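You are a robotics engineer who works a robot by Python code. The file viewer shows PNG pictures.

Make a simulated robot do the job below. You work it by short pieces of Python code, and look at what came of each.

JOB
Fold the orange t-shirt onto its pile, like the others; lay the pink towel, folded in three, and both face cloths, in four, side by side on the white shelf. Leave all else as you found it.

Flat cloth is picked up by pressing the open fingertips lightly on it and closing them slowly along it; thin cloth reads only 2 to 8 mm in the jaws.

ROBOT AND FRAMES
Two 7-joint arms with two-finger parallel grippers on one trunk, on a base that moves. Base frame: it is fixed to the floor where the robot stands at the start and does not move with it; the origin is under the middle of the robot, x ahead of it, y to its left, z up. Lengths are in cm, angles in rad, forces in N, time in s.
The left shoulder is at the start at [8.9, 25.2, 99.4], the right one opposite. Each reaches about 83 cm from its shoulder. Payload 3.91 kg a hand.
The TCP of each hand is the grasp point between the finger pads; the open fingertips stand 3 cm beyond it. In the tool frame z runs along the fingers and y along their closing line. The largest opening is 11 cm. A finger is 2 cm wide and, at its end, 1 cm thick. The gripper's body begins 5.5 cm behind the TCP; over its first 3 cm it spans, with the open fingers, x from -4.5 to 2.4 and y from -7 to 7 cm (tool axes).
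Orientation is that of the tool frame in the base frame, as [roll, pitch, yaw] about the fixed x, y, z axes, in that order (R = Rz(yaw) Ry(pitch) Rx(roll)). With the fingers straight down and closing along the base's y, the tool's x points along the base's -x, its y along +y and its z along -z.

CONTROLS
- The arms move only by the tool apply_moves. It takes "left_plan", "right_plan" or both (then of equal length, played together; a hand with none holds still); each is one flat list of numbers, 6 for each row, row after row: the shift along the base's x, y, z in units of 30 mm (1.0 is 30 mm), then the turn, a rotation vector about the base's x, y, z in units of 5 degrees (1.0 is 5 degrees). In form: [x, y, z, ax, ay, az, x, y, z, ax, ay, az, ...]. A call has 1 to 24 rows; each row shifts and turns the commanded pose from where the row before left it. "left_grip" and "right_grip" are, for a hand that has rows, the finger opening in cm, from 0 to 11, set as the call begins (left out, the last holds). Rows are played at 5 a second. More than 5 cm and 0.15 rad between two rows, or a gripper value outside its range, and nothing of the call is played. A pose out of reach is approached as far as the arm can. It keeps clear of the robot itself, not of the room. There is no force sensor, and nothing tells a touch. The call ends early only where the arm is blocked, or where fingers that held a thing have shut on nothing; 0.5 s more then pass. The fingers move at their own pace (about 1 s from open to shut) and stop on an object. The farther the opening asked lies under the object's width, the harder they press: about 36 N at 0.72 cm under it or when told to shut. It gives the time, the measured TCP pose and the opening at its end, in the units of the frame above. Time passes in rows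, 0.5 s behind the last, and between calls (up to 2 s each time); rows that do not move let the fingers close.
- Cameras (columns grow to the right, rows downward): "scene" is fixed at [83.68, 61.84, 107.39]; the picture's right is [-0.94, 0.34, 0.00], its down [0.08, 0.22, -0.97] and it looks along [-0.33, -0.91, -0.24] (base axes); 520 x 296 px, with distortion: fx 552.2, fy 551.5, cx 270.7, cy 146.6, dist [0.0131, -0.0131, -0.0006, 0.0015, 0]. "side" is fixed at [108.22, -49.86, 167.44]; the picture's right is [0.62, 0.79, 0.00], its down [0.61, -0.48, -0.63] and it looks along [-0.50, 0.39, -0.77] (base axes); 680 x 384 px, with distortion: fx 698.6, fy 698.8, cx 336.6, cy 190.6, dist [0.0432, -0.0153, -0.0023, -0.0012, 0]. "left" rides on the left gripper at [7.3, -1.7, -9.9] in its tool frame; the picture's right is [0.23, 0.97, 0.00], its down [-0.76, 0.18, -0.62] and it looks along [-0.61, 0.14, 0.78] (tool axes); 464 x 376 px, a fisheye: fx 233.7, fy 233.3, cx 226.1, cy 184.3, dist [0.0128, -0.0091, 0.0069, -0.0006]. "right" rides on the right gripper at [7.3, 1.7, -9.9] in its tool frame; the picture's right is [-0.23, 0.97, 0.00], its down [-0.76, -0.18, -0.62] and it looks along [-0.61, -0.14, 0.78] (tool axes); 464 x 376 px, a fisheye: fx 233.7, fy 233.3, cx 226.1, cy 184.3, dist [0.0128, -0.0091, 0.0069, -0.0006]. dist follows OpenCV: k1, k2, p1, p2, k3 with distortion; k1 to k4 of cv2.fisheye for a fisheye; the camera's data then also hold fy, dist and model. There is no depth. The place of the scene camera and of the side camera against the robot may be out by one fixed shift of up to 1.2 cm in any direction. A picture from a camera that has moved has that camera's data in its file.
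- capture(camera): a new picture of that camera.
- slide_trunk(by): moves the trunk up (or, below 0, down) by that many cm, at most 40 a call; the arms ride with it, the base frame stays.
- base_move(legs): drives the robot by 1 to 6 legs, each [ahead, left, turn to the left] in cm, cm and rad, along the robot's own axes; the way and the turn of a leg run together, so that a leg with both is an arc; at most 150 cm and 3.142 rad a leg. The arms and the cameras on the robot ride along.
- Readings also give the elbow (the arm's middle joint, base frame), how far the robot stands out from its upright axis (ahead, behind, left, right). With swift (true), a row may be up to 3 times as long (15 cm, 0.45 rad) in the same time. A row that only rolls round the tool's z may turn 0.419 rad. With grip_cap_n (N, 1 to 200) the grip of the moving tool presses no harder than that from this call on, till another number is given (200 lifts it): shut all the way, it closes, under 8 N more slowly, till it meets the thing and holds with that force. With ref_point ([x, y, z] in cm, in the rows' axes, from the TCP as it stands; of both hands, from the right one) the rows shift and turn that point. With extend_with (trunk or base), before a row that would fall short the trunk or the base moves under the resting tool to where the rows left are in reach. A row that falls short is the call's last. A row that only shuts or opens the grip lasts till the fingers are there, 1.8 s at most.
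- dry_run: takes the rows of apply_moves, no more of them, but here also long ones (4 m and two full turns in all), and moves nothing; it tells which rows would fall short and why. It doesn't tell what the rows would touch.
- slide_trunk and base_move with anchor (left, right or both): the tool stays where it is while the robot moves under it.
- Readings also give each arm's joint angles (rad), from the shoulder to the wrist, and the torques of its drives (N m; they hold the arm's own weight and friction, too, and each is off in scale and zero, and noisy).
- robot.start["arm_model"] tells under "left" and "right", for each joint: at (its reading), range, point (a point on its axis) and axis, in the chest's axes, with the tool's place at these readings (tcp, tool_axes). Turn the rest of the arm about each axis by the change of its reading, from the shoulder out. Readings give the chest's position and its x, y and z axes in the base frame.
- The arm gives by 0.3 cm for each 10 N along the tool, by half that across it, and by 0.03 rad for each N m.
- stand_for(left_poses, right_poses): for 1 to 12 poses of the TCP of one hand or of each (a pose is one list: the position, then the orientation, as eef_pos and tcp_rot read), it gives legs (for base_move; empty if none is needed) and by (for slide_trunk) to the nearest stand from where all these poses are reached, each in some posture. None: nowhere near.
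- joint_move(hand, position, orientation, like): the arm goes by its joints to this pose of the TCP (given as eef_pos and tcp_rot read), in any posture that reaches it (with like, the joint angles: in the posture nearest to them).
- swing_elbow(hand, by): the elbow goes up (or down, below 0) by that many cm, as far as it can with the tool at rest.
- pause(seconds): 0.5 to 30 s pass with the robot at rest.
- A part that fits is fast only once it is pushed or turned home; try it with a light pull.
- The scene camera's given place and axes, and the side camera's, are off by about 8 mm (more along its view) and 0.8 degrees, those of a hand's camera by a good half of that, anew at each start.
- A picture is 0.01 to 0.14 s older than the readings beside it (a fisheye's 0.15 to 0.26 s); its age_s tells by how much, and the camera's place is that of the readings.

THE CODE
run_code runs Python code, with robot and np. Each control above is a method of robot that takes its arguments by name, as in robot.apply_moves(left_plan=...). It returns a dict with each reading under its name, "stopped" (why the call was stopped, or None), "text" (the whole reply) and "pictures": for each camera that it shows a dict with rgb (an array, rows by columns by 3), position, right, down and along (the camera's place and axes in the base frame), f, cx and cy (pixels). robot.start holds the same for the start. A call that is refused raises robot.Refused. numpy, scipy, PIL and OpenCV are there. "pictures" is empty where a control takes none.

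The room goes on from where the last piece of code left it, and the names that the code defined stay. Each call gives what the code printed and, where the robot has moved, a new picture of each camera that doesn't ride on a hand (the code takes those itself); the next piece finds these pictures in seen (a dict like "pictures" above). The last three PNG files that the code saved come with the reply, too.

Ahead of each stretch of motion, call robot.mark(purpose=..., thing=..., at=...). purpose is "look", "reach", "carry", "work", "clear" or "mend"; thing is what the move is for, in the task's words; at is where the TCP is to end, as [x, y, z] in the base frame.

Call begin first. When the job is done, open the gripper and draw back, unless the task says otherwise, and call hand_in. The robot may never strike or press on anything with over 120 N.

Request:
begin()

```text
The code runs in /workdir/runs/start0.
t: 0.0
left_eef_pos: [50.72, 15.08, 93.28]
left_tcp_rot: [-3.14, 0.007, 3.14]
left_gripper_width: 11.01
left_joint angles: [2.498, 0.623, -1.569, 1.789, 1.841, -1.684, 1.18]
left_joint torques: [18.25, -0.49, 8.95, -1.96, 0.04, -0.03, -0.03]
left_elbow: [36.39, 42.21, 107.9]
right_eef_pos: [38.43, -19.23, 99.47]
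right_tcp_rot: [-3.14, -0.005, 3.138]
right_gripper_width: 11.01
right_joint angles: [2.693, 0.841, -1.478, 2.152, -1.031, 1.763, -1.759]
right_joint torques: [14.38, -3.06, 6.0, -3.06, -0.01, 0.03, 0.02]
right_elbow: [30.31, -47.99, 111.21]
trunk travel left (down, up): [-25.3, 26.2]
robot x, y, heading: [-0.1, 0.08, 0.001]
stands out: [55.0, 32.0, 48.0, 54.0]
chest position: [7.3, -0.01, 100.56]
chest axes: [[0.8084, 0.0, -0.5887], [0.0, 1.0, 0.0], [0.5887, 0.0, 0.8084]]
at 0 s; pictures: scene, side
```

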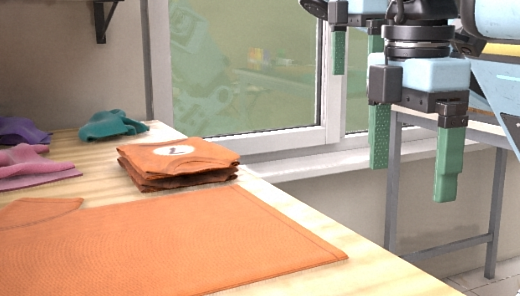

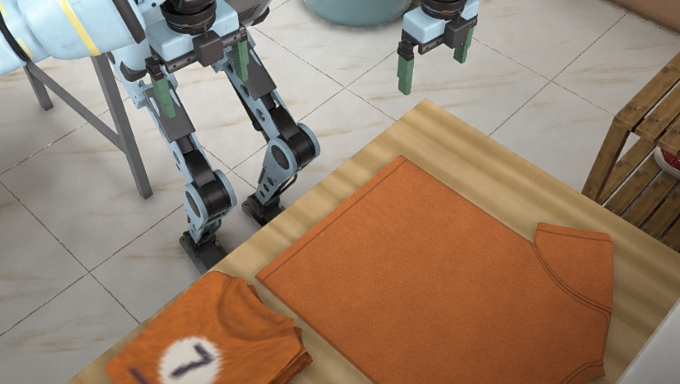

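```python
from PIL import Image
import cv2
print(robot.start.keys())
print(robot.start['text'] if 'text' in robot.start else '')
print(robot.start['arm_model'])
def sv(p,name,scale=2):
    im=Image.fromarray(p['rgb']); im=im.resize((int(im.width*scale),int(im.height*scale)),Image.LANCZOS); im.save(name)
pl=robot.capture(camera='left'); pr=robot.capture(camera='right')
print(pl.keys(), pl['text'])
for k,v in pl['pictures'].items():
    print(k,{a:b for a,b in v.items() if a!='rgb'})
sv(pl['pictures']['left'],'l.png'); sv(pr['pictures']['right'],'r.png')
for k,v in robot.start['pictures'].items():
    print(k,{a:b for a,b in v.items() if a!='rgb'})
```

```text
dict_keys(['stopped', 'text', 't', 'left_eef_pos', 'left_tcp_rot', 'left_gripper_width', 'left_joint angles', 'left_joint torques', 'left_elbow', 'right_eef_pos', 'right_tcp_rot', 'right_gripper_width', 'right_joint angles', 'right_joint torques', 'right_elbow', 'trunk travel left (down, up)', 'robot x, y, heading', 'stands out', 'chest position', 'chest axes', 'pictures', 'arm_model'])
t: 0.0
left_eef_pos: [50.72, 15.08, 93.28]
left_tcp_rot: [-3.14, 0.007, 3.14]
left_gripper_width: 11.01
left_joint angles: [2.498, 0.623, -1.569, 1.789, 1.841, -1.684, 1.18]
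left_joint torques: [18.25, -0.49, 8.95, -1.96, 0.04, -0.03, -0.03]
left_elbow: [36.39, 42.21, 107.9]
right_eef_pos: [38.43, -19.23, 99.47]
right_tcp_rot: [-3.14, -0.005, 3.138]
right_gripper_width: 11.01
right_joint angles: [2.693, 0.841, -1.478, 2.152, -1.031, 1.763, -1.759]
right_joint torques: [14.38, -3.06, 6.0, -3.06, -0.01, 0.03, 0.02]
right_elbow: [30.31, -47.99, 111.21]
trunk travel left (down, up): [-25.3, 26.2]
robot x, y, heading: [-0.1, 0.08, 0.001]
stands out: [55.0, 32.0, 48.0, 54.0]
chest position: [7.3, -0.01, 100.56]
chest axes: [[0.8084, 0.0, -0.5887], [0.0, 1.0, 0.0], [0.5887, 0.0, 0.8084]]
{'left': {'at': [2.49826, 0.62291, -1.56835, 1.78879, 1.84062, -1.68424, 1.18019], 'range': [[-1.15192, 2.96706], [-0.40143, 2.56563], [-2.56563, 2.56563], [0.03491, 2.51327], [-2.86234, 2.86234], [-2.00713, 2.00713], [-3.00197, 3.00197]], 'point': [[2.0, 18.2, 0.0], [2.0, 25.2, 0.0], [6.86, 31.02, 6.49], [19.26, 42.18, 23.03], [23.22, 34.33, 28.35], [28.11, 15.12, 34.96], [31.38, 15.11, 30.54]], 'axis': [[0.0, -1.0, 0.0], [-0.8001, 0.0, 0.5999], [-0.4872, -0.5834, -0.6498], [0.8009, -0.0019, -0.5988], [-0.2344, 0.9192, -0.3165], [-0.7446, -0.3791, -0.5494], [-0.5945, 0.0021, 0.8041]], 'slides': [False, False, False, False, False, False, False], 'tcp': [39.41, 15.08, 19.68], 'tool_axes': [[-0.8041, 0.0017, -0.5945], [0.0026, 1.0, -0.0007], [0.5945, -0.0021, -0.8041]]}, 'right': {'at': [2.69322, 0.84125, -1.47864, 2.15147, -1.03079, 1.76296, -1.75999], 'range': [[-1.15192, 2.96706], [-0.40143, 2.56563], [-2.56563, 2.56563], [0.03491, 2.51327], [-2.86234, 2.86234], [-2.00713, 2.00713], [-3.00197, 3.00197]], 'point': [[2.0, -18.2, 0.0], [2.0, -25.2, 0.0], [4.89, -32.64, 6.0], [12.33, -48.02, 22.12], [13.86, -39.32, 27.38], [14.72, -19.19, 32.87], [17.94, -19.2, 28.41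]], 'axis': [[0.0, -1.0, 0.0], [0.9011, 0.0, -0.4336], [0.289, -0.7455, 0.6006], [-0.927, -0.0613, 0.37], [0.0413, 0.9639, 0.2632], [-0.7963, 0.1909, -0.574], [0.5845, -0.0017, -0.8114]], 'slides': [False, False, False, False, False, False, False], 'tcp': [25.83, -19.22, 17.46], 'tool_axes': [[-0.8114, 0.0028, -0.5845], [0.0033, 1.0, 0.0003], [0.5845, -0.0017, -0.8114]]}}
dict_keys(['stopped', 'text', 'taken', 'pictures']) taken
left {'position': array([ 43.29,  13.49, 103.12]), 'right': array([-0.2255,  0.9742, -0.0045]), 'down': array([0.7571, 0.1781, 0.6285]), 'along': array([ 0.6131,  0.1383, -0.7778]), 'f': 233.7, 'cx': 226.1, 'cy': 184.3, 'fy': 233.3, 'dist': array([ 0.0128, -0.0091,  0.0069, -0.0006]), 'model': 'fisheye', 'age_s': 0.162}
scene {'position': array([ 83.68,  61.84, 107.39]), 'right': array([-0.9407,  0.3391,  0.    ]), 'down': array([ 0.0806,  0.2236, -0.9713]), 'along': array([-0.3294, -0.9138, -0.2377]), 'f': 552.2, 'cx': 270.7, 'cy': 146.6, 'fy': 551.5, 'dist': array([ 0.0131, -0.0131, -0.0006,  0.0015,  0.    ]), 'model': 'radial', 'age_s': 0.096}
right {'position': array([ 31.2 , -17.41, 109.37]), 'right': array([ 0.2299,  0.9732, -0.0033]), 'down': array([ 0.7641, -0.1783,  0.6199]), 'along': array([ 0.6027, -0.145 , -0.7847]), 'f': 233.7, 'cx': 226.1, 'cy': 184.3, 'fy': 233.3, 'dist': array([ 0.0128, -0.0091,  0.0069, -0.0006]), 'model': 'fisheye', 'age_s': 0.227}
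left {'position': array([ 43.29,  13.49, 103.12]), 'right': array([-0.2255,  0.9742, -0.0045]), 'down': array([0.7571, 0.1781, 0.6285]), 'along': array([ 0.6131,  0.1383, -0.7778]), 'f': 233.7, 'cx': 226.1, 'cy': 184.3, 'fy': 233.3, 'dist': array([ 0.0128, -0.0091,  0.0069, -0.0006]), 'model': 'fisheye', 'age_s': 0.162}
side {'position': array([108.22, -49.86, 167.44]), 'right': array([0.6172, 0.7868, 0.    ]), 'down': array([ 0.6084, -0.4772, -0.6341]), 'along': array([-0.4989,  0.3914, -0.7732]), 'f': 698.6, 'cx': 336.6, 'cy': 190.6, 'fy': 698.8, 'dist': array([ 0.0432, -0.0153, -0.0023, -0.0012,  0.    ]), 'model': 'radial', 'age_s': 0.101}
at 0 s; pictures: l.png, r.png
```

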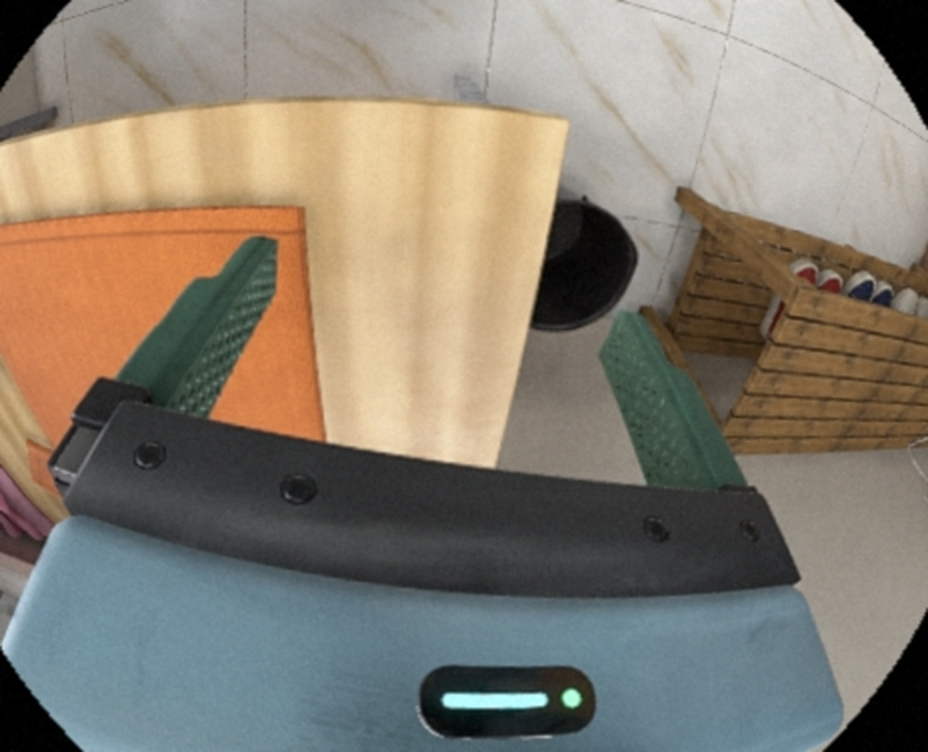

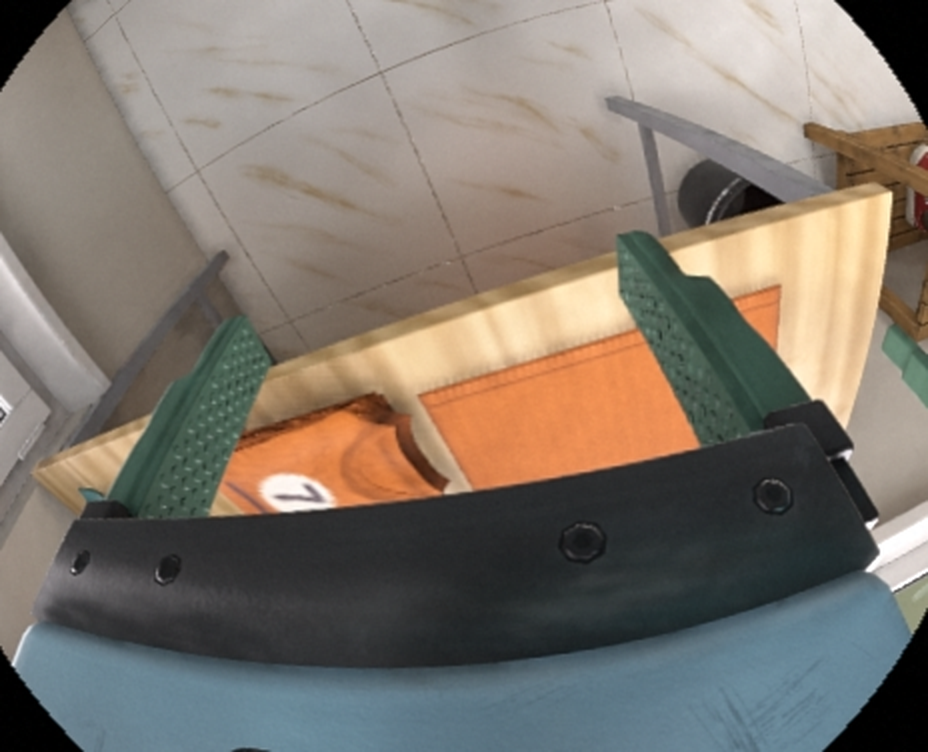

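```python
import numpy as np, cv2
from PIL import Image, ImageDraw
from scipy.spatial.transform import Rotation as Rot
def K(p): return np.array([[p['f'],0,p['cx']],[0,p.get('fy',p['f']),p['cy']],[0,0,1.]])
def Rc(p): return np.array([p['right'],p['down'],p['along']],float)
def proj(p,P):
    P=np.atleast_2d(np.array(P,float)); Q=(P-p['position'])@Rc(p).T
    d=np.array(p['dist'],float)
    if p['model']=='fisheye':
        r=np.hypot(Q[:,0],Q[:,1]); th=np.arctan2(r,Q[:,2])
        td=th*(1+d[0]*th**2+d[1]*th**4+d[2]*th**6+d[3]*th**8)
        s=td/np.maximum(r,1e-9); x=Q[:,0]*s; y=Q[:,1]*s
        bad=th>1.4
    else:
        z=np.maximum(Q[:,2],1e-3); a=Q[:,0]/z; b=Q[:,1]/z; r2=a*a+b*b
        k=1+d[0]*r2+d[1]*r2**2+d[4]*r2**3
        x=a*k+2*d[2]*a*b+d[3]*(r2+2*a*a); y=b*k+d[2]*(r2+2*b*b)+2*d[3]*a*b
        bad=(Q[:,2]<=0)|(r2>1.0)
    uv=np.stack([p['f']*x+p['cx'],p['fy']*y+p['cy']],1); uv[bad]=-1e4
    return uv
def ray(p,uv):
    uv=np.atleast_2d(np.array(uv,float)); d=np.array(p['dist'],float)
    if p['model']=='fisheye':
        x=(uv[:,0]-p['cx'])/p['f']; y=(uv[:,1]-p['cy'])/p['fy']; td=np.hypot(x,y); th=td.copy()
        for i in range(20): th=td/(1+d[0]*th**2+d[1]*th**4+d[2]*th**6+d[3]*th**8)
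        s=np.sin(th)/np.maximum(td,1e-9); Q=np.stack([x*s,y*s,np.cos(th)],1)
    else:
        n=cv2.undistortPoints(uv.reshape(-1,1,2),K(p),d).reshape(-1,2); Q=np.c_[n,np.ones(len(n))]
    D=Q@Rc(p); return D/np.linalg.norm(D,axis=1,keepdims=True)
def onz(p,uv,z):
    D=ray(p,uv); t=(z-p['position'][2])/D[:,2]; return p['position']+D*t[:,None]
def tri(obs):
    A=np.zeros((3,3)); b=np.zeros(3)
    for p,uv in obs:
        d=ray(p,uv)[0]; M=np.eye(3)-np.outer(d,d); A+=M; b+=M@p['position']
    X=np.linalg.solve(A,b)
    res=[np.linalg.norm(np.cross(ray(p,uv)[0],X-p['position'])) for p,uv in obs]
    return X.round(2),np.round(res,2)
def crop(p,box,s,name,grid=20):
    x0,y0,x1,y1=box
    im=Image.fromarray(p['rgb']).crop(box).resize(((x1-x0)*s,(y1-y0)*s),Image.BICUBIC)
    d=ImageDraw.Draw(im)
    if grid:
        for x in range((x0//grid+1)*grid,x1,grid):
            X=(x-x0+.5)*s; d.line([(X,0),(X,8)],fill=(0,255,255)); d.text((X+2,8),str(x),fill=(0,255,255))
        for y in range((y0//grid+1)*grid,y1,grid):
            Y=(y-y0+.5)*s; d.line([(0,Y),(8,Y)],fill=(0,255,255)); d.text((10,Y-5),str(y),fill=(0,255,255))
    im.save(name)
def ortho(p,z,xr,yr,s=8,name=None,grid=10,marks=()):
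    # picture: up=+x, left=+y
    xs=np.arange(xr[1],xr[0],-1/s); ys=np.arange(yr[1],yr[0],-1/s)
    X,Y=np.meshgrid(xs,ys,indexing='ij')
    uv=proj(p,np.c_[X.ravel(),Y.ravel(),np.full(X.size,z)]).astype(np.float32)
    im=cv2.remap(p['rgb'],uv[:,0].reshape(X.shape),uv[:,1].reshape(X.shape),cv2.INTER_CUBIC)
    im=Image.fromarray(im)
    if grid:
        ov=Image.new('RGBA',im.size,(0,0,0,0)); d=ImageDraw.Draw(ov)
        for x in range(int(np.ceil(xr[0]/grid))*grid,int(xr[1])+1,grid):
            v=(xr[1]-x)*s; d.line([(0,v),(im.width,v)],fill=(0,255,255,70)); d.text((2,v+1),str(x),fill=(0,255,255,255))
        for y in range(int(np.ceil(yr[0]/grid))*grid,int(yr[1])+1,grid):
            u=(yr[1]-y)*s; d.line([(u,0),(u,im.height)],fill=(0,255,255,70)); d.text((u+2,2),str(y),fill=(0,255,255,255))
        for m in marks:
            u=(yr[1]-m[1])*s; v=(xr[1]-m[0])*s; d.ellipse([u-3,v-3,u+3,v+3],outline=(255,0,0,255))
        im=Image.alpha_composite(im.convert('RGBA'),ov).convert('RGB')
    if name: im.save(name)
    return im
S0=robot.start['pictures']; L0=pl['pictures']['left']; R0=pr['pictures']['right']
crop(S0['scene'],(0,0,520,296),3,'a.png'); crop(S0['side'],(0,0,680,384),2,'b.png')
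print('hemL',tri([(S0['side'],(402,155)),(S0['scene'],(348,257)),(L0,(152,103.5)),(R0,(390,143))]))
print('hemR',tri([(S0['side'],(255,276)),(S0['scene'],(236,185)),(R0,(209,197))]))
print('table corner',tri([(S0['side'],(426,98)),(L0,(284,60)),(R0,(445,96))]))
```

```text
hemL (array([52.99,  7.28, 78.88]), array([1.33, 1.09, 0.07, 0.79]))
hemR (array([ 57.37, -25.84,  78.72]), array([1.29, 1.15, 0.96]))
table corner (array([44.74, 20.06, 78.94]), array([1.07, 0.58, 0.95]))
at 0 s; pictures: a.png, b.png
```

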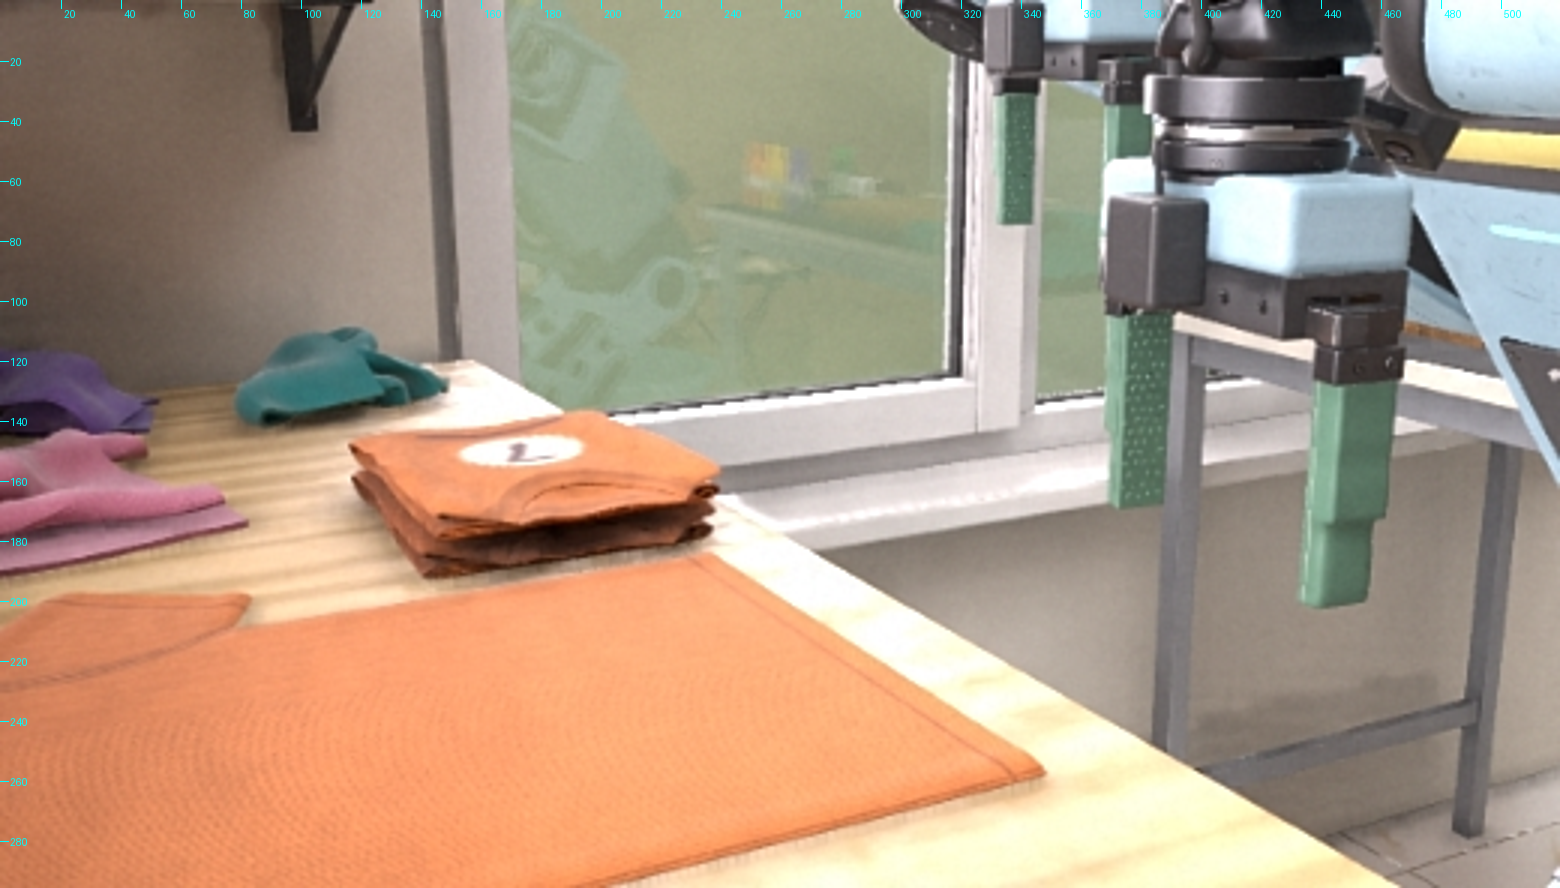

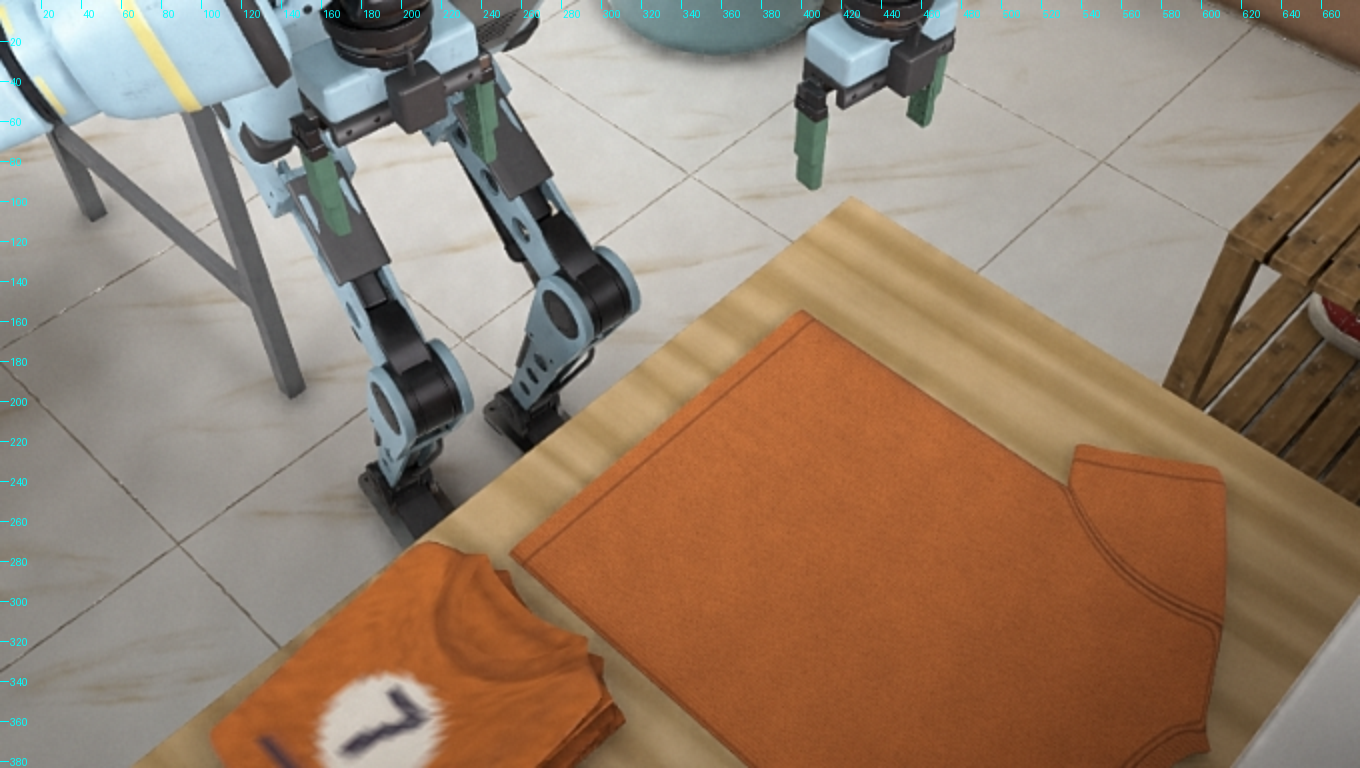

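```python
ortho(S0['side'],78.5,(35,120),(-70,40),9,'a.png')
ortho(S0['scene'],78.5,(35,130),(-130,30),7,'b.png')
a=ortho(L0,78.5,(35,120),(-130,40),6); b=ortho(R0,78.5,(35,120),(-130,40),6)
im=Image.new('RGB',(a.width,a.height*2)); im.paste(a,(0,0)); im.paste(b,(0,a.height)); im.save('c.png')
```

```text
at 0 s; pictures: a.png, b.png, c.png
```

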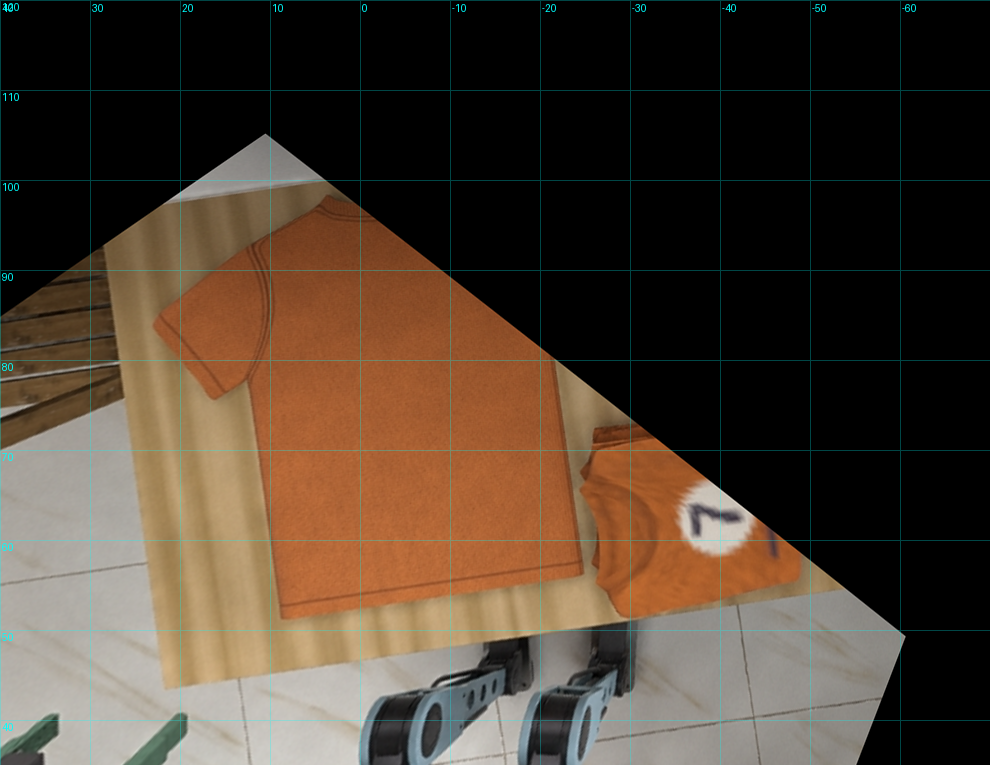

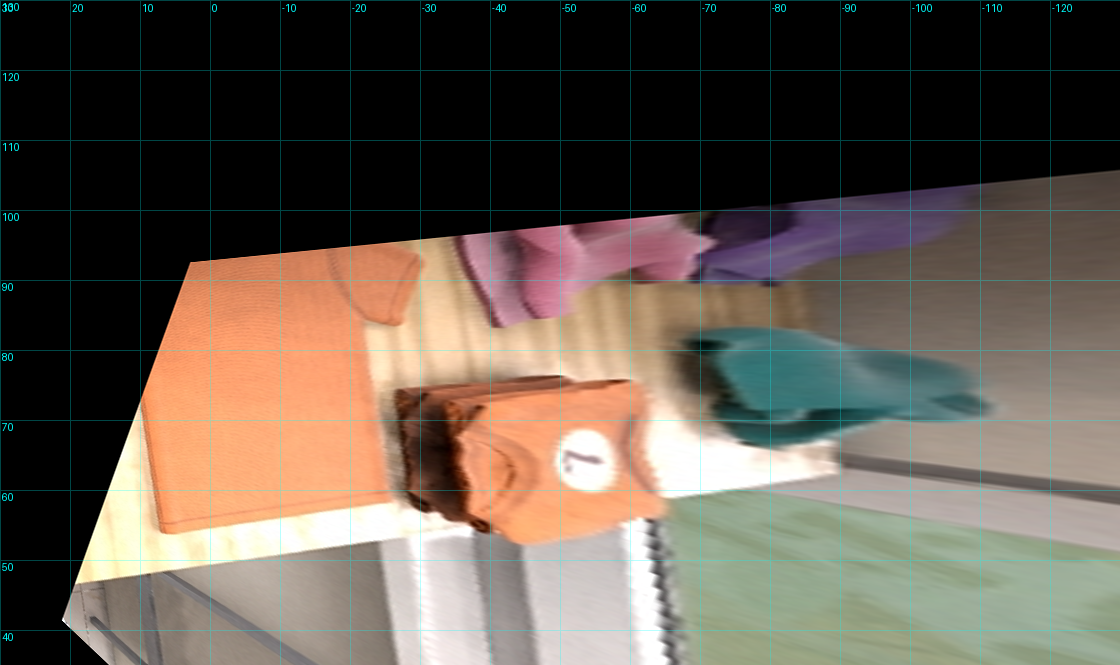

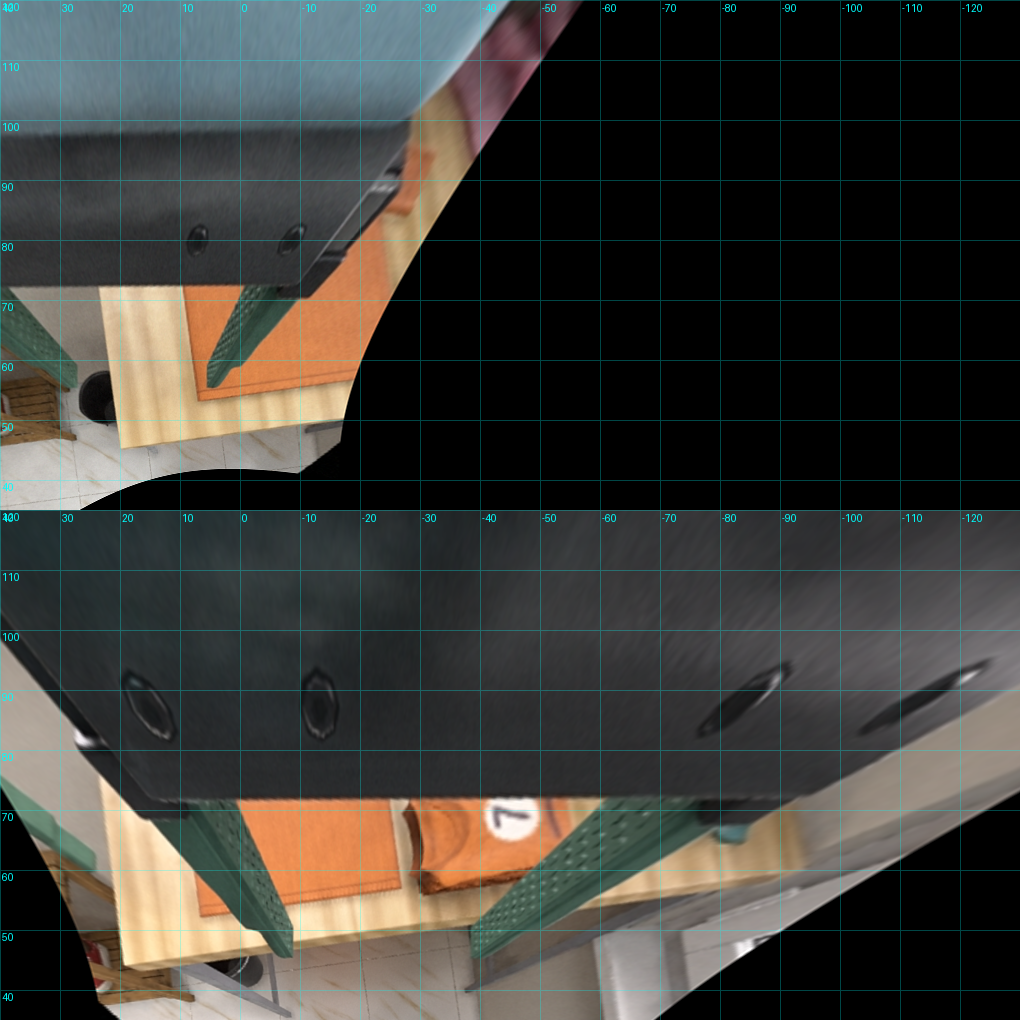

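```python
RD=np.diag([-1.,1,-1])
def ori(yaw=0,tilt=0,side=0):
    # yaw about z (deg); tilt: fingers lean toward the hand's 'ahead'; side: fingers lean toward the hand's left
    return Rot.from_euler('z',yaw,degrees=True)*Rot.from_euler('y',-tilt,degrees=True)*Rot.from_euler('x',side,degrees=True)*Rot.from_matrix(RD)
ST={}; CMD={}
def upd(r,sync=False):
    for k,v in r.items():
        if k not in('pictures','text'): ST[k]=v
    if sync:
        for h in('left','right'): CMD[h]=meas(h)
def meas(h): return (np.array(ST[h+'_eef_pos'],float),Rot.from_euler('xyz',ST[h+'_tcp_rot']))
upd(robot.start,True)
def rows_of(start,poses):
    out=[]; p,R=start
    for q,Q in poses:
        out+=list((np.array(q)-p)/3)+list(np.degrees((Q*R.inv()).as_rotvec())/5); p,R=np.array(q,float),Q
    return [float(x) for x in out]
def lin(a,b,n):
    rv=(b[1]*a[1].inv()).as_rotvec()
    return [(a[0]+(np.array(b[0],float)-a[0])*t,Rot.from_rotvec(rv*t)*a[1]) for t in np.arange(1,n+1)/n]
def nseg(a,b,step=4.0,astep=0.13):
    return max(1,int(np.ceil(max(np.linalg.norm(np.array(b[0])-a[0])/step,(b[1]*a[1].inv()).magnitude()/astep)-1e-6)))
def path(L=None,R=None,step=4.0,astep=0.13,start=None):
    # L,R: equal-length lists of waypoints (pos,Rot)
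    W={h:w for h,w in(('left',L),('right',R)) if w is not None}
    cur={h:(start or CMD)[h] for h in W}; out={h:[] for h in W}
    m=len(next(iter(W.values())))
    for i in range(m):
        st=step[i] if isinstance(step,(list,tuple)) else step
        n=max(nseg(cur[h],W[h][i],st,astep) for h in W)
        for h in W:
            out[h]+=lin(cur[h],W[h][i],n); cur[h]=(np.array(W[h][i][0],float),W[h][i][1])
    return out
def dry(P,start=None):
    kw={}
    for h,ps in P.items():
        if len(ps)>24:
            idx=np.unique(np.linspace(0,len(ps)-1,24).round().astype(int)); ps=[ps[i] for i in idx]
        kw[h+'_plan']=rows_of(CMD[h],ps)
    r=robot.dry_run(**kw); print(r['text']); return r
def show():
    for h in('left','right'):
        p,R=meas(h); print(h,p,'err',(p-CMD[h][0]).round(2),'aerr %.3f'%(R*CMD[h][1].inv()).magnitude(),'w',ST[h+'_gripper_width'],'q',ST[h+'_joint angles'],'elb',ST[h+'_elbow'])
    print('t',ST['t'],'base',ST['robot x, y, heading'],'chest',ST['chest position'],'out',ST['stands out'],'trunk',ST['trunk travel left (down, up)'])
def play(P,lg=None,rg=None,quiet=False,**kw):
    n=len(next(iter(P.values()))); k=int(np.ceil(n/24)); cuts=np.linspace(0,n,k+1).round().astype(int)
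    for a,b in zip(cuts[:-1],cuts[1:]):
        args=dict(kw)
        for h,ps in P.items(): args[h+'_plan']=rows_of(CMD[h],ps[a:b])
        if lg is not None: args['left_grip']=lg
        if rg is not None: args['right_grip']=rg
        r=robot.apply_moves(**args); upd(r)
        for h,ps in P.items(): CMD[h]=(np.array(ps[b-1][0],float),ps[b-1][1])
        if r['stopped']:
            print('STOPPED',r['text']); upd(r,True); show(); raise RuntimeError('stopped')
    if not quiet: show()
    return r
def cap(c): return robot.capture(camera=c)['pictures'][c]
P=path(R=[([42,-27,134],ori(-12,36))])
print(len(P['right'])); r=dry(P)
```

```text
9
right hand would fall short: row 4, 5, 6, 7, 8, 9 (row 4: the arm would meet the robot's body; short by 0.7 cm and 0.017 rad; another posture of the arm reaches the last pose; with extend_with the robot looks for a place from which the rows are in reach)
at 0 s; pictures: scene, side
```

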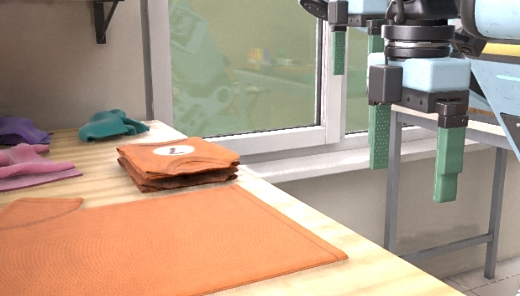

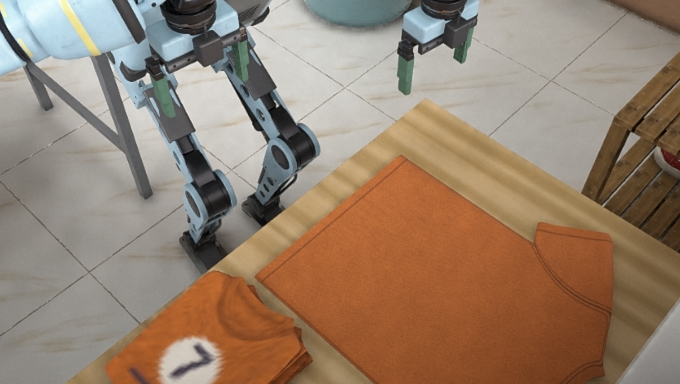

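```python
for tgt,o in [([55,-32,130],ori(-12,36)),([58,-35,126],ori(-12,38)),([52,-36,130],ori(-12,36)),([60,-30,130],ori(-10,35))]:
    P=path(R=[(tgt,o)]); print(tgt,len(P['right'])); r=dry(P)
```

```text
[55, -32, 130] 10
right hand would fall short: row 8, 9 (row 8: joint 1, 6 at its end (1 is at the shoulder); short by 2.5 cm and 0.035 rad; another posture of the arm reaches the last pose; with extend_with the robot looks for a place from which the rows are in reach)
[58, -35, 126] 10
every row is in reach
[52, -36, 130] 10
right hand would fall short: row 7, 8, 9, 10 (row 7: joint 1, 6 at its end (1 is at the shoulder); short by 3.8 cm and 0.07 rad; another posture of the arm reaches the last pose; with extend_with the robot looks for a place from which the rows are in reach)
[60, -30, 130] 10
every row is in reach
at 0 s; pictures: scene, side
```

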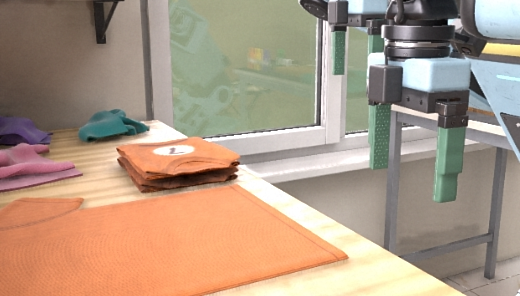

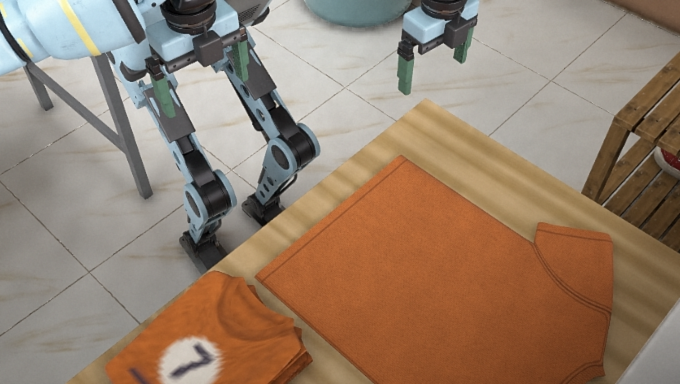

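```python
robot.mark(purpose='look',thing='white shelf, towel and face cloths',at=[60,-30,130])
play(path(R=[([60,-30,130],ori(-8,33))]))
R1=cap('right')
def pinhole(p,yaw,pitch,fov,size,name=None,roll=0):
    # virtual upright pinhole view; yaw deg about z, pitch deg below the horizon
    w,h=size; f=w/2/np.tan(np.radians(fov/2))
    y,pt=np.radians([yaw,pitch]); al=np.array([np.cos(y)*np.cos(pt),np.sin(y)*np.cos(pt),-np.sin(pt)]); ri=np.array([np.sin(y),-np.cos(y),0]); dn=np.cross(al,ri)
    U,V=np.meshgrid(np.arange(w)-w/2,np.arange(h)-h/2)
    D=al+U[...,None]/f*ri+V[...,None]/f*dn
    uv=proj(p,p['position']+D.reshape(-1,3)*10).astype(np.float32)
    im=cv2.remap(p['rgb'],uv[:,0].reshape(h,w),uv[:,1].reshape(h,w),cv2.INTER_CUBIC)
    if name: Image.fromarray(im).save(name)
    return dict(rgb=im,position=p['position'],right=ri,down=dn,along=al,f=f,fy=f,cx=w/2,cy=h/2,dist=np.zeros(5),model='radial')
crop(R1,(0,0,464,376),3,'a.png')
V1=pinhole(R1,-12,32,110,(1300,900),'b.png')
ortho(R1,78.5,(40,130),(-110,40),8,'c.png')
```

```text
left [50.72 15.08 93.29] err [0.   0.   0.01] aerr 0.000 w 11.01 q [2.499, 0.623, -1.567, 1.789, 1.841, -1.686, 1.18] elb [36.39, 42.2, 107.81]
right [ 60.01 -30.11 130.03] err [ 0.01 -0.11  0.03] aerr 0.005 w 11.01 q [2.965, 0.384, -1.304, 0.705, -1.787, 1.95, -2.731] elb [31.4, -34.99, 121.99]
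t 2.5 base [-0.09, 0.08, 0.001] chest [7.28, -0.01, 100.49] out [63.0, 32.0, 48.0, 42.0] trunk [-25.3, 26.2]
at 2 s; pictures: scene, side, a.png, b.png, c.png
```

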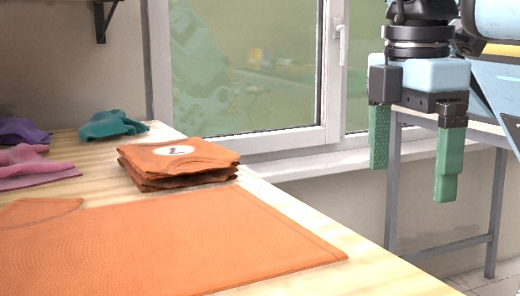

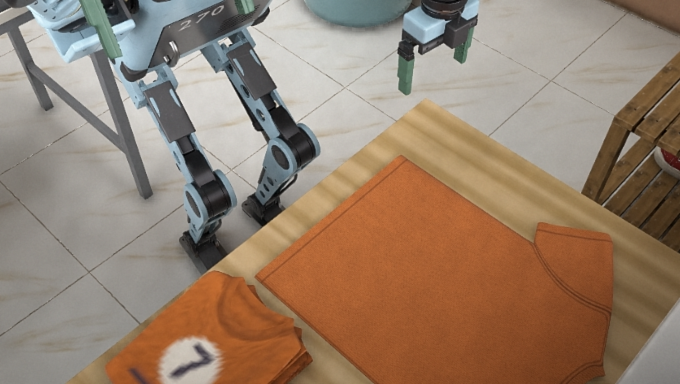

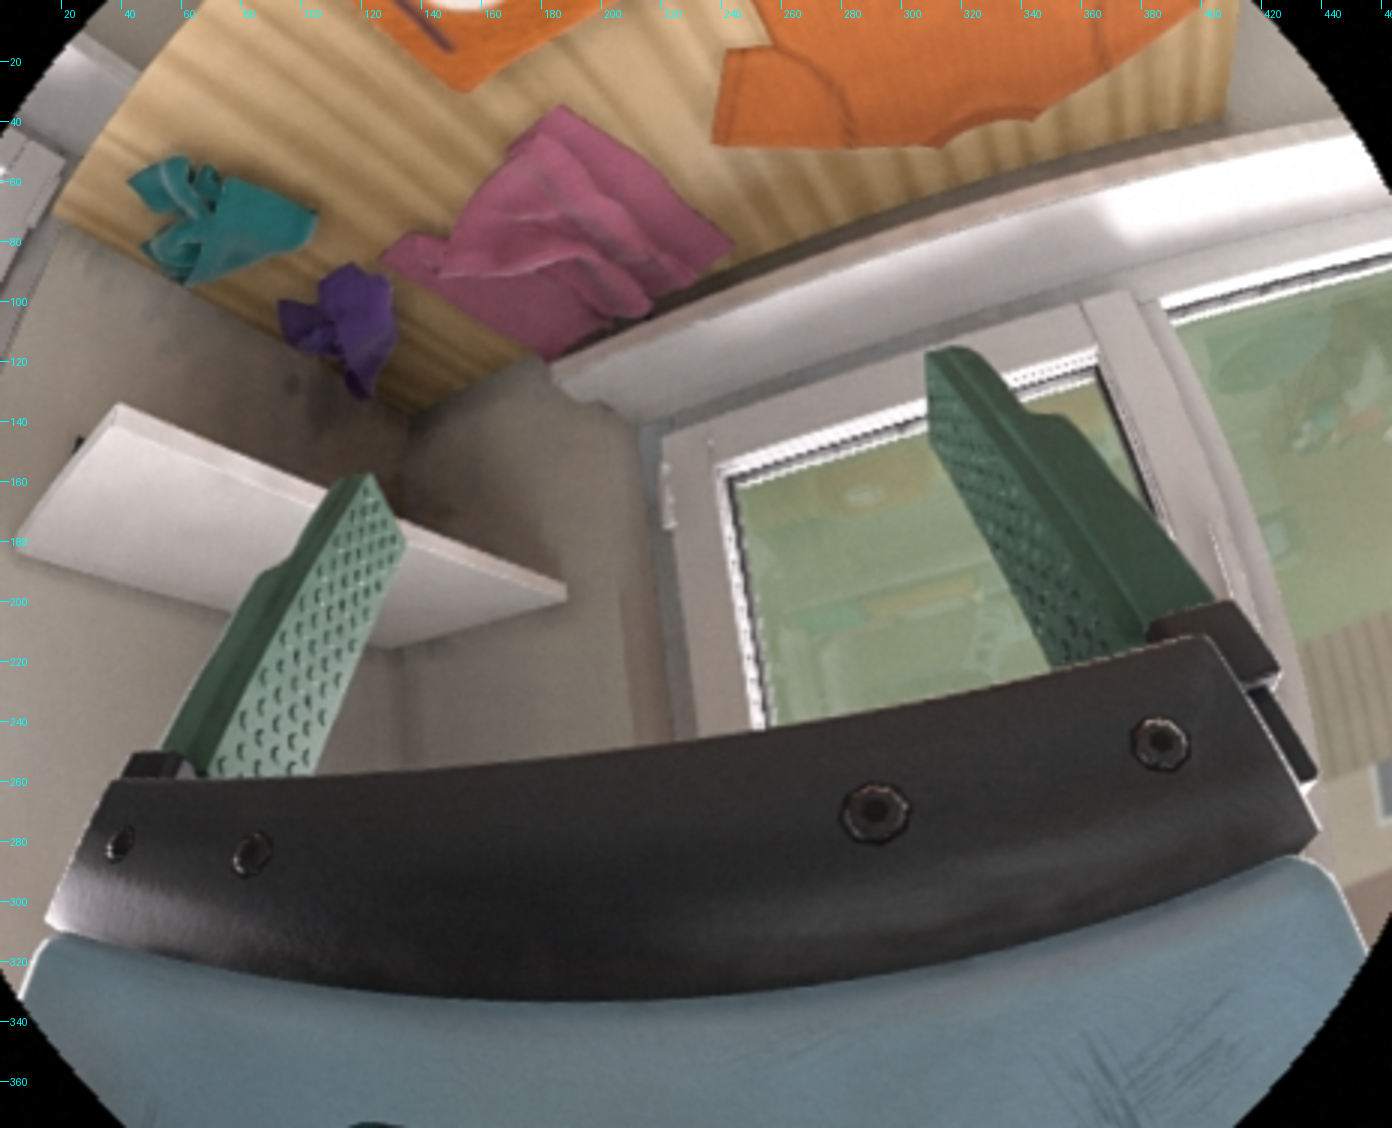

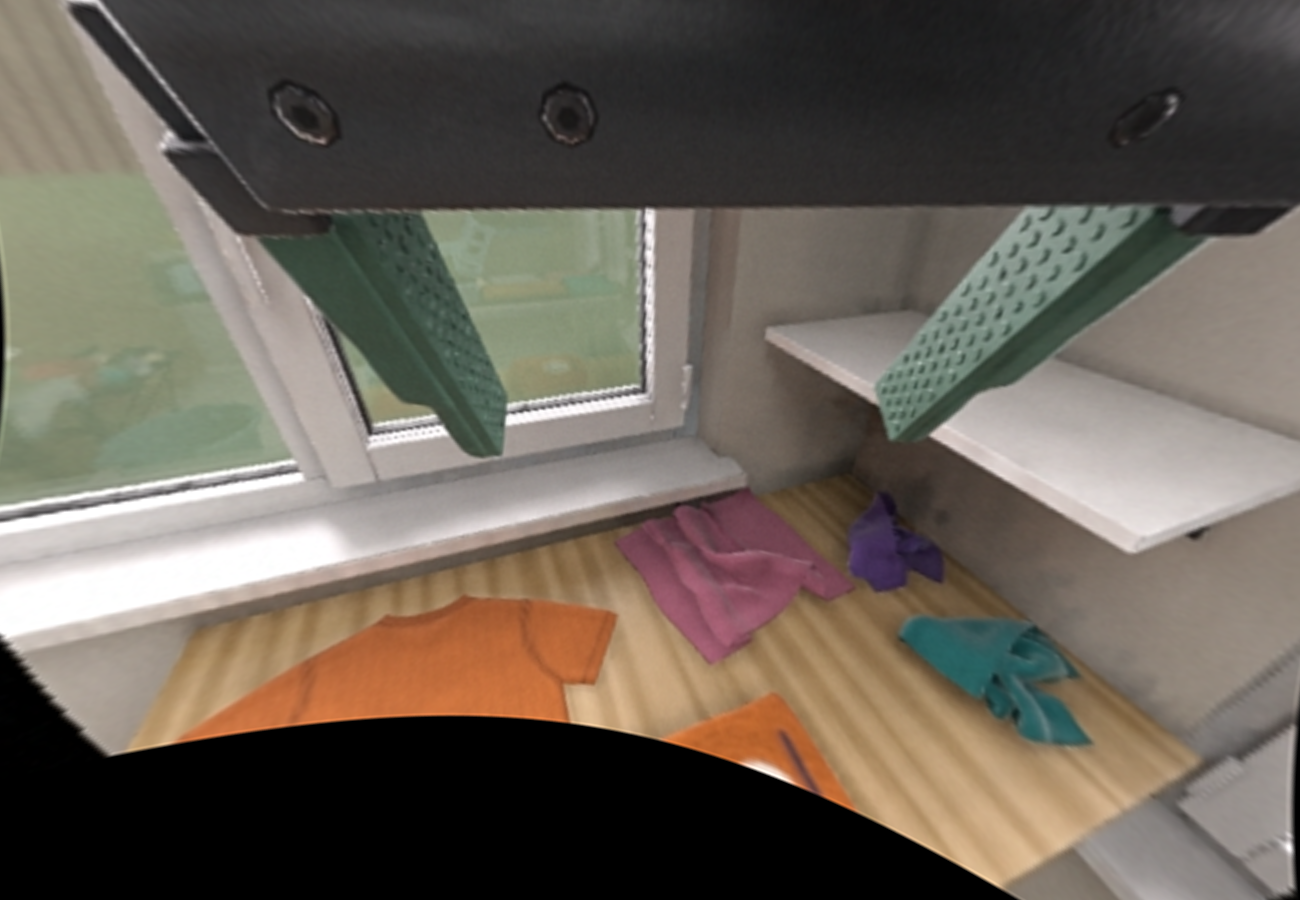

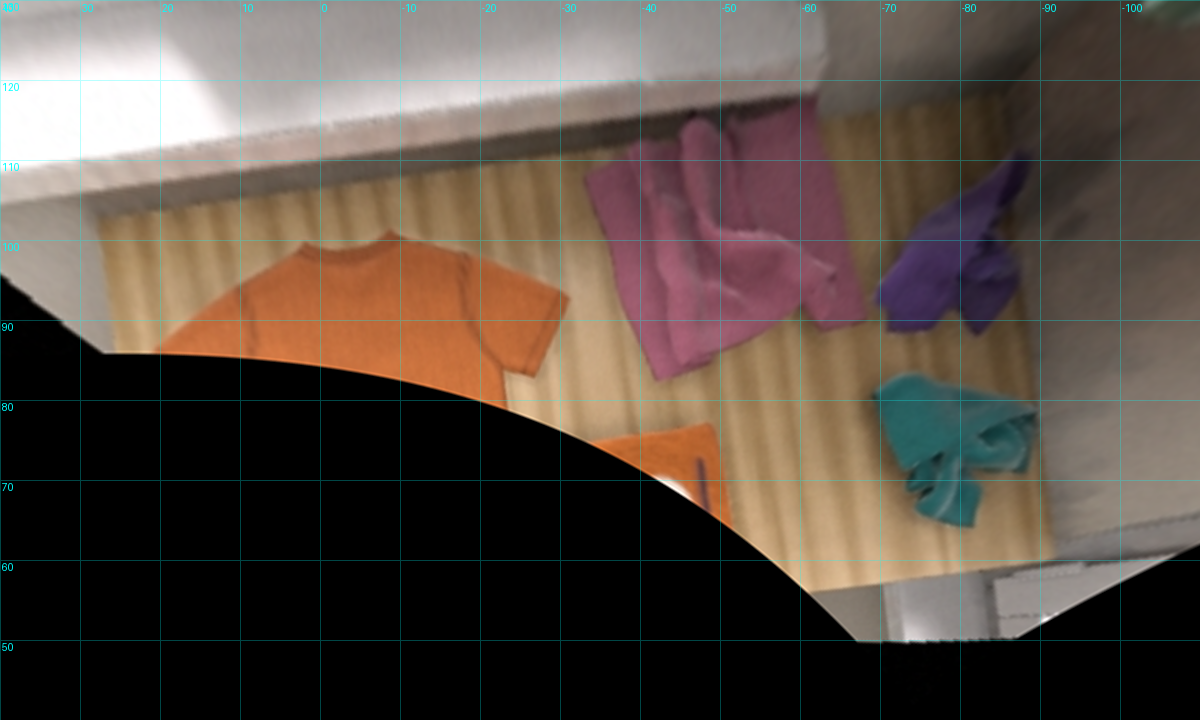

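```python
S1={k:v for k,v in seen.items()}
crop(R1,(0,100,232,240),6,'a.png',10)
crop(R1,(30,0,262,140),6,'b.png',10)
crop(S0['scene'],(60,0,300,210),5,'c.png',10)
print('table FR',tri([(R1,(17,71)),(R0,(16,236)),(S0['scene'],(157,120))]))
print('sleeveR tip low',tri([(R1,(241.5,15.5)),(S0['scene'],(83,198))]))
print('armpit R',tri([(R1,(257,15)),(S0['scene'],(79,209))]))
print('collar L',tri([(R1,(345,39.5)),(S0['side'],(604,375))]))
print('pile far-right top',tri([(R1,(155,30)),(S0['scene'],(116,147))]))
print('pile near-right top',tri([(S0['side'],(105,367)),(S0['scene'],(199,137))]))
print('pile near-left top',tri([(S0['side'],(212,271)),(S0['scene'],(240,156)),(R0,(185,197))]))
print('teal corner',tri([(R1,(42,60)),(S0['scene'],(149,129))]))
print('pink corner',tri([(R1,(186,35)),(S0['scene'],(82,174))]))
```

```text
table FR (array([ 61.1 , -94.28,  77.34]), array([0.81, 0.74, 0.67]))
sleeveR tip low (array([ 83.21, -26.83,  78.33]), array([0.34, 0.34]))
armpit R (array([ 84.2 , -22.89,  78.11]), array([0.01, 0.01]))
collar L (array([98.52,  2.17, 79.98]), array([0.51, 0.51]))
pile far-right top (array([ 76.12, -47.6 ,  81.25]), array([0.5, 0.5]))
pile near-right top (array([ 59.01, -48.77,  82.37]), array([0.77, 0.77]))
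pile near-left top (array([ 54.74, -30.19,  81.8 ]), array([0.9 , 1.58, 1.12]))
teal corner (array([ 65.08, -83.22,  77.03]), array([0.5, 0.5]))
pink corner (array([ 83.11, -42.43,  77.99]), array([0.21, 0.21]))
at 2 s; pictures: a.png, b.png, c.png
```

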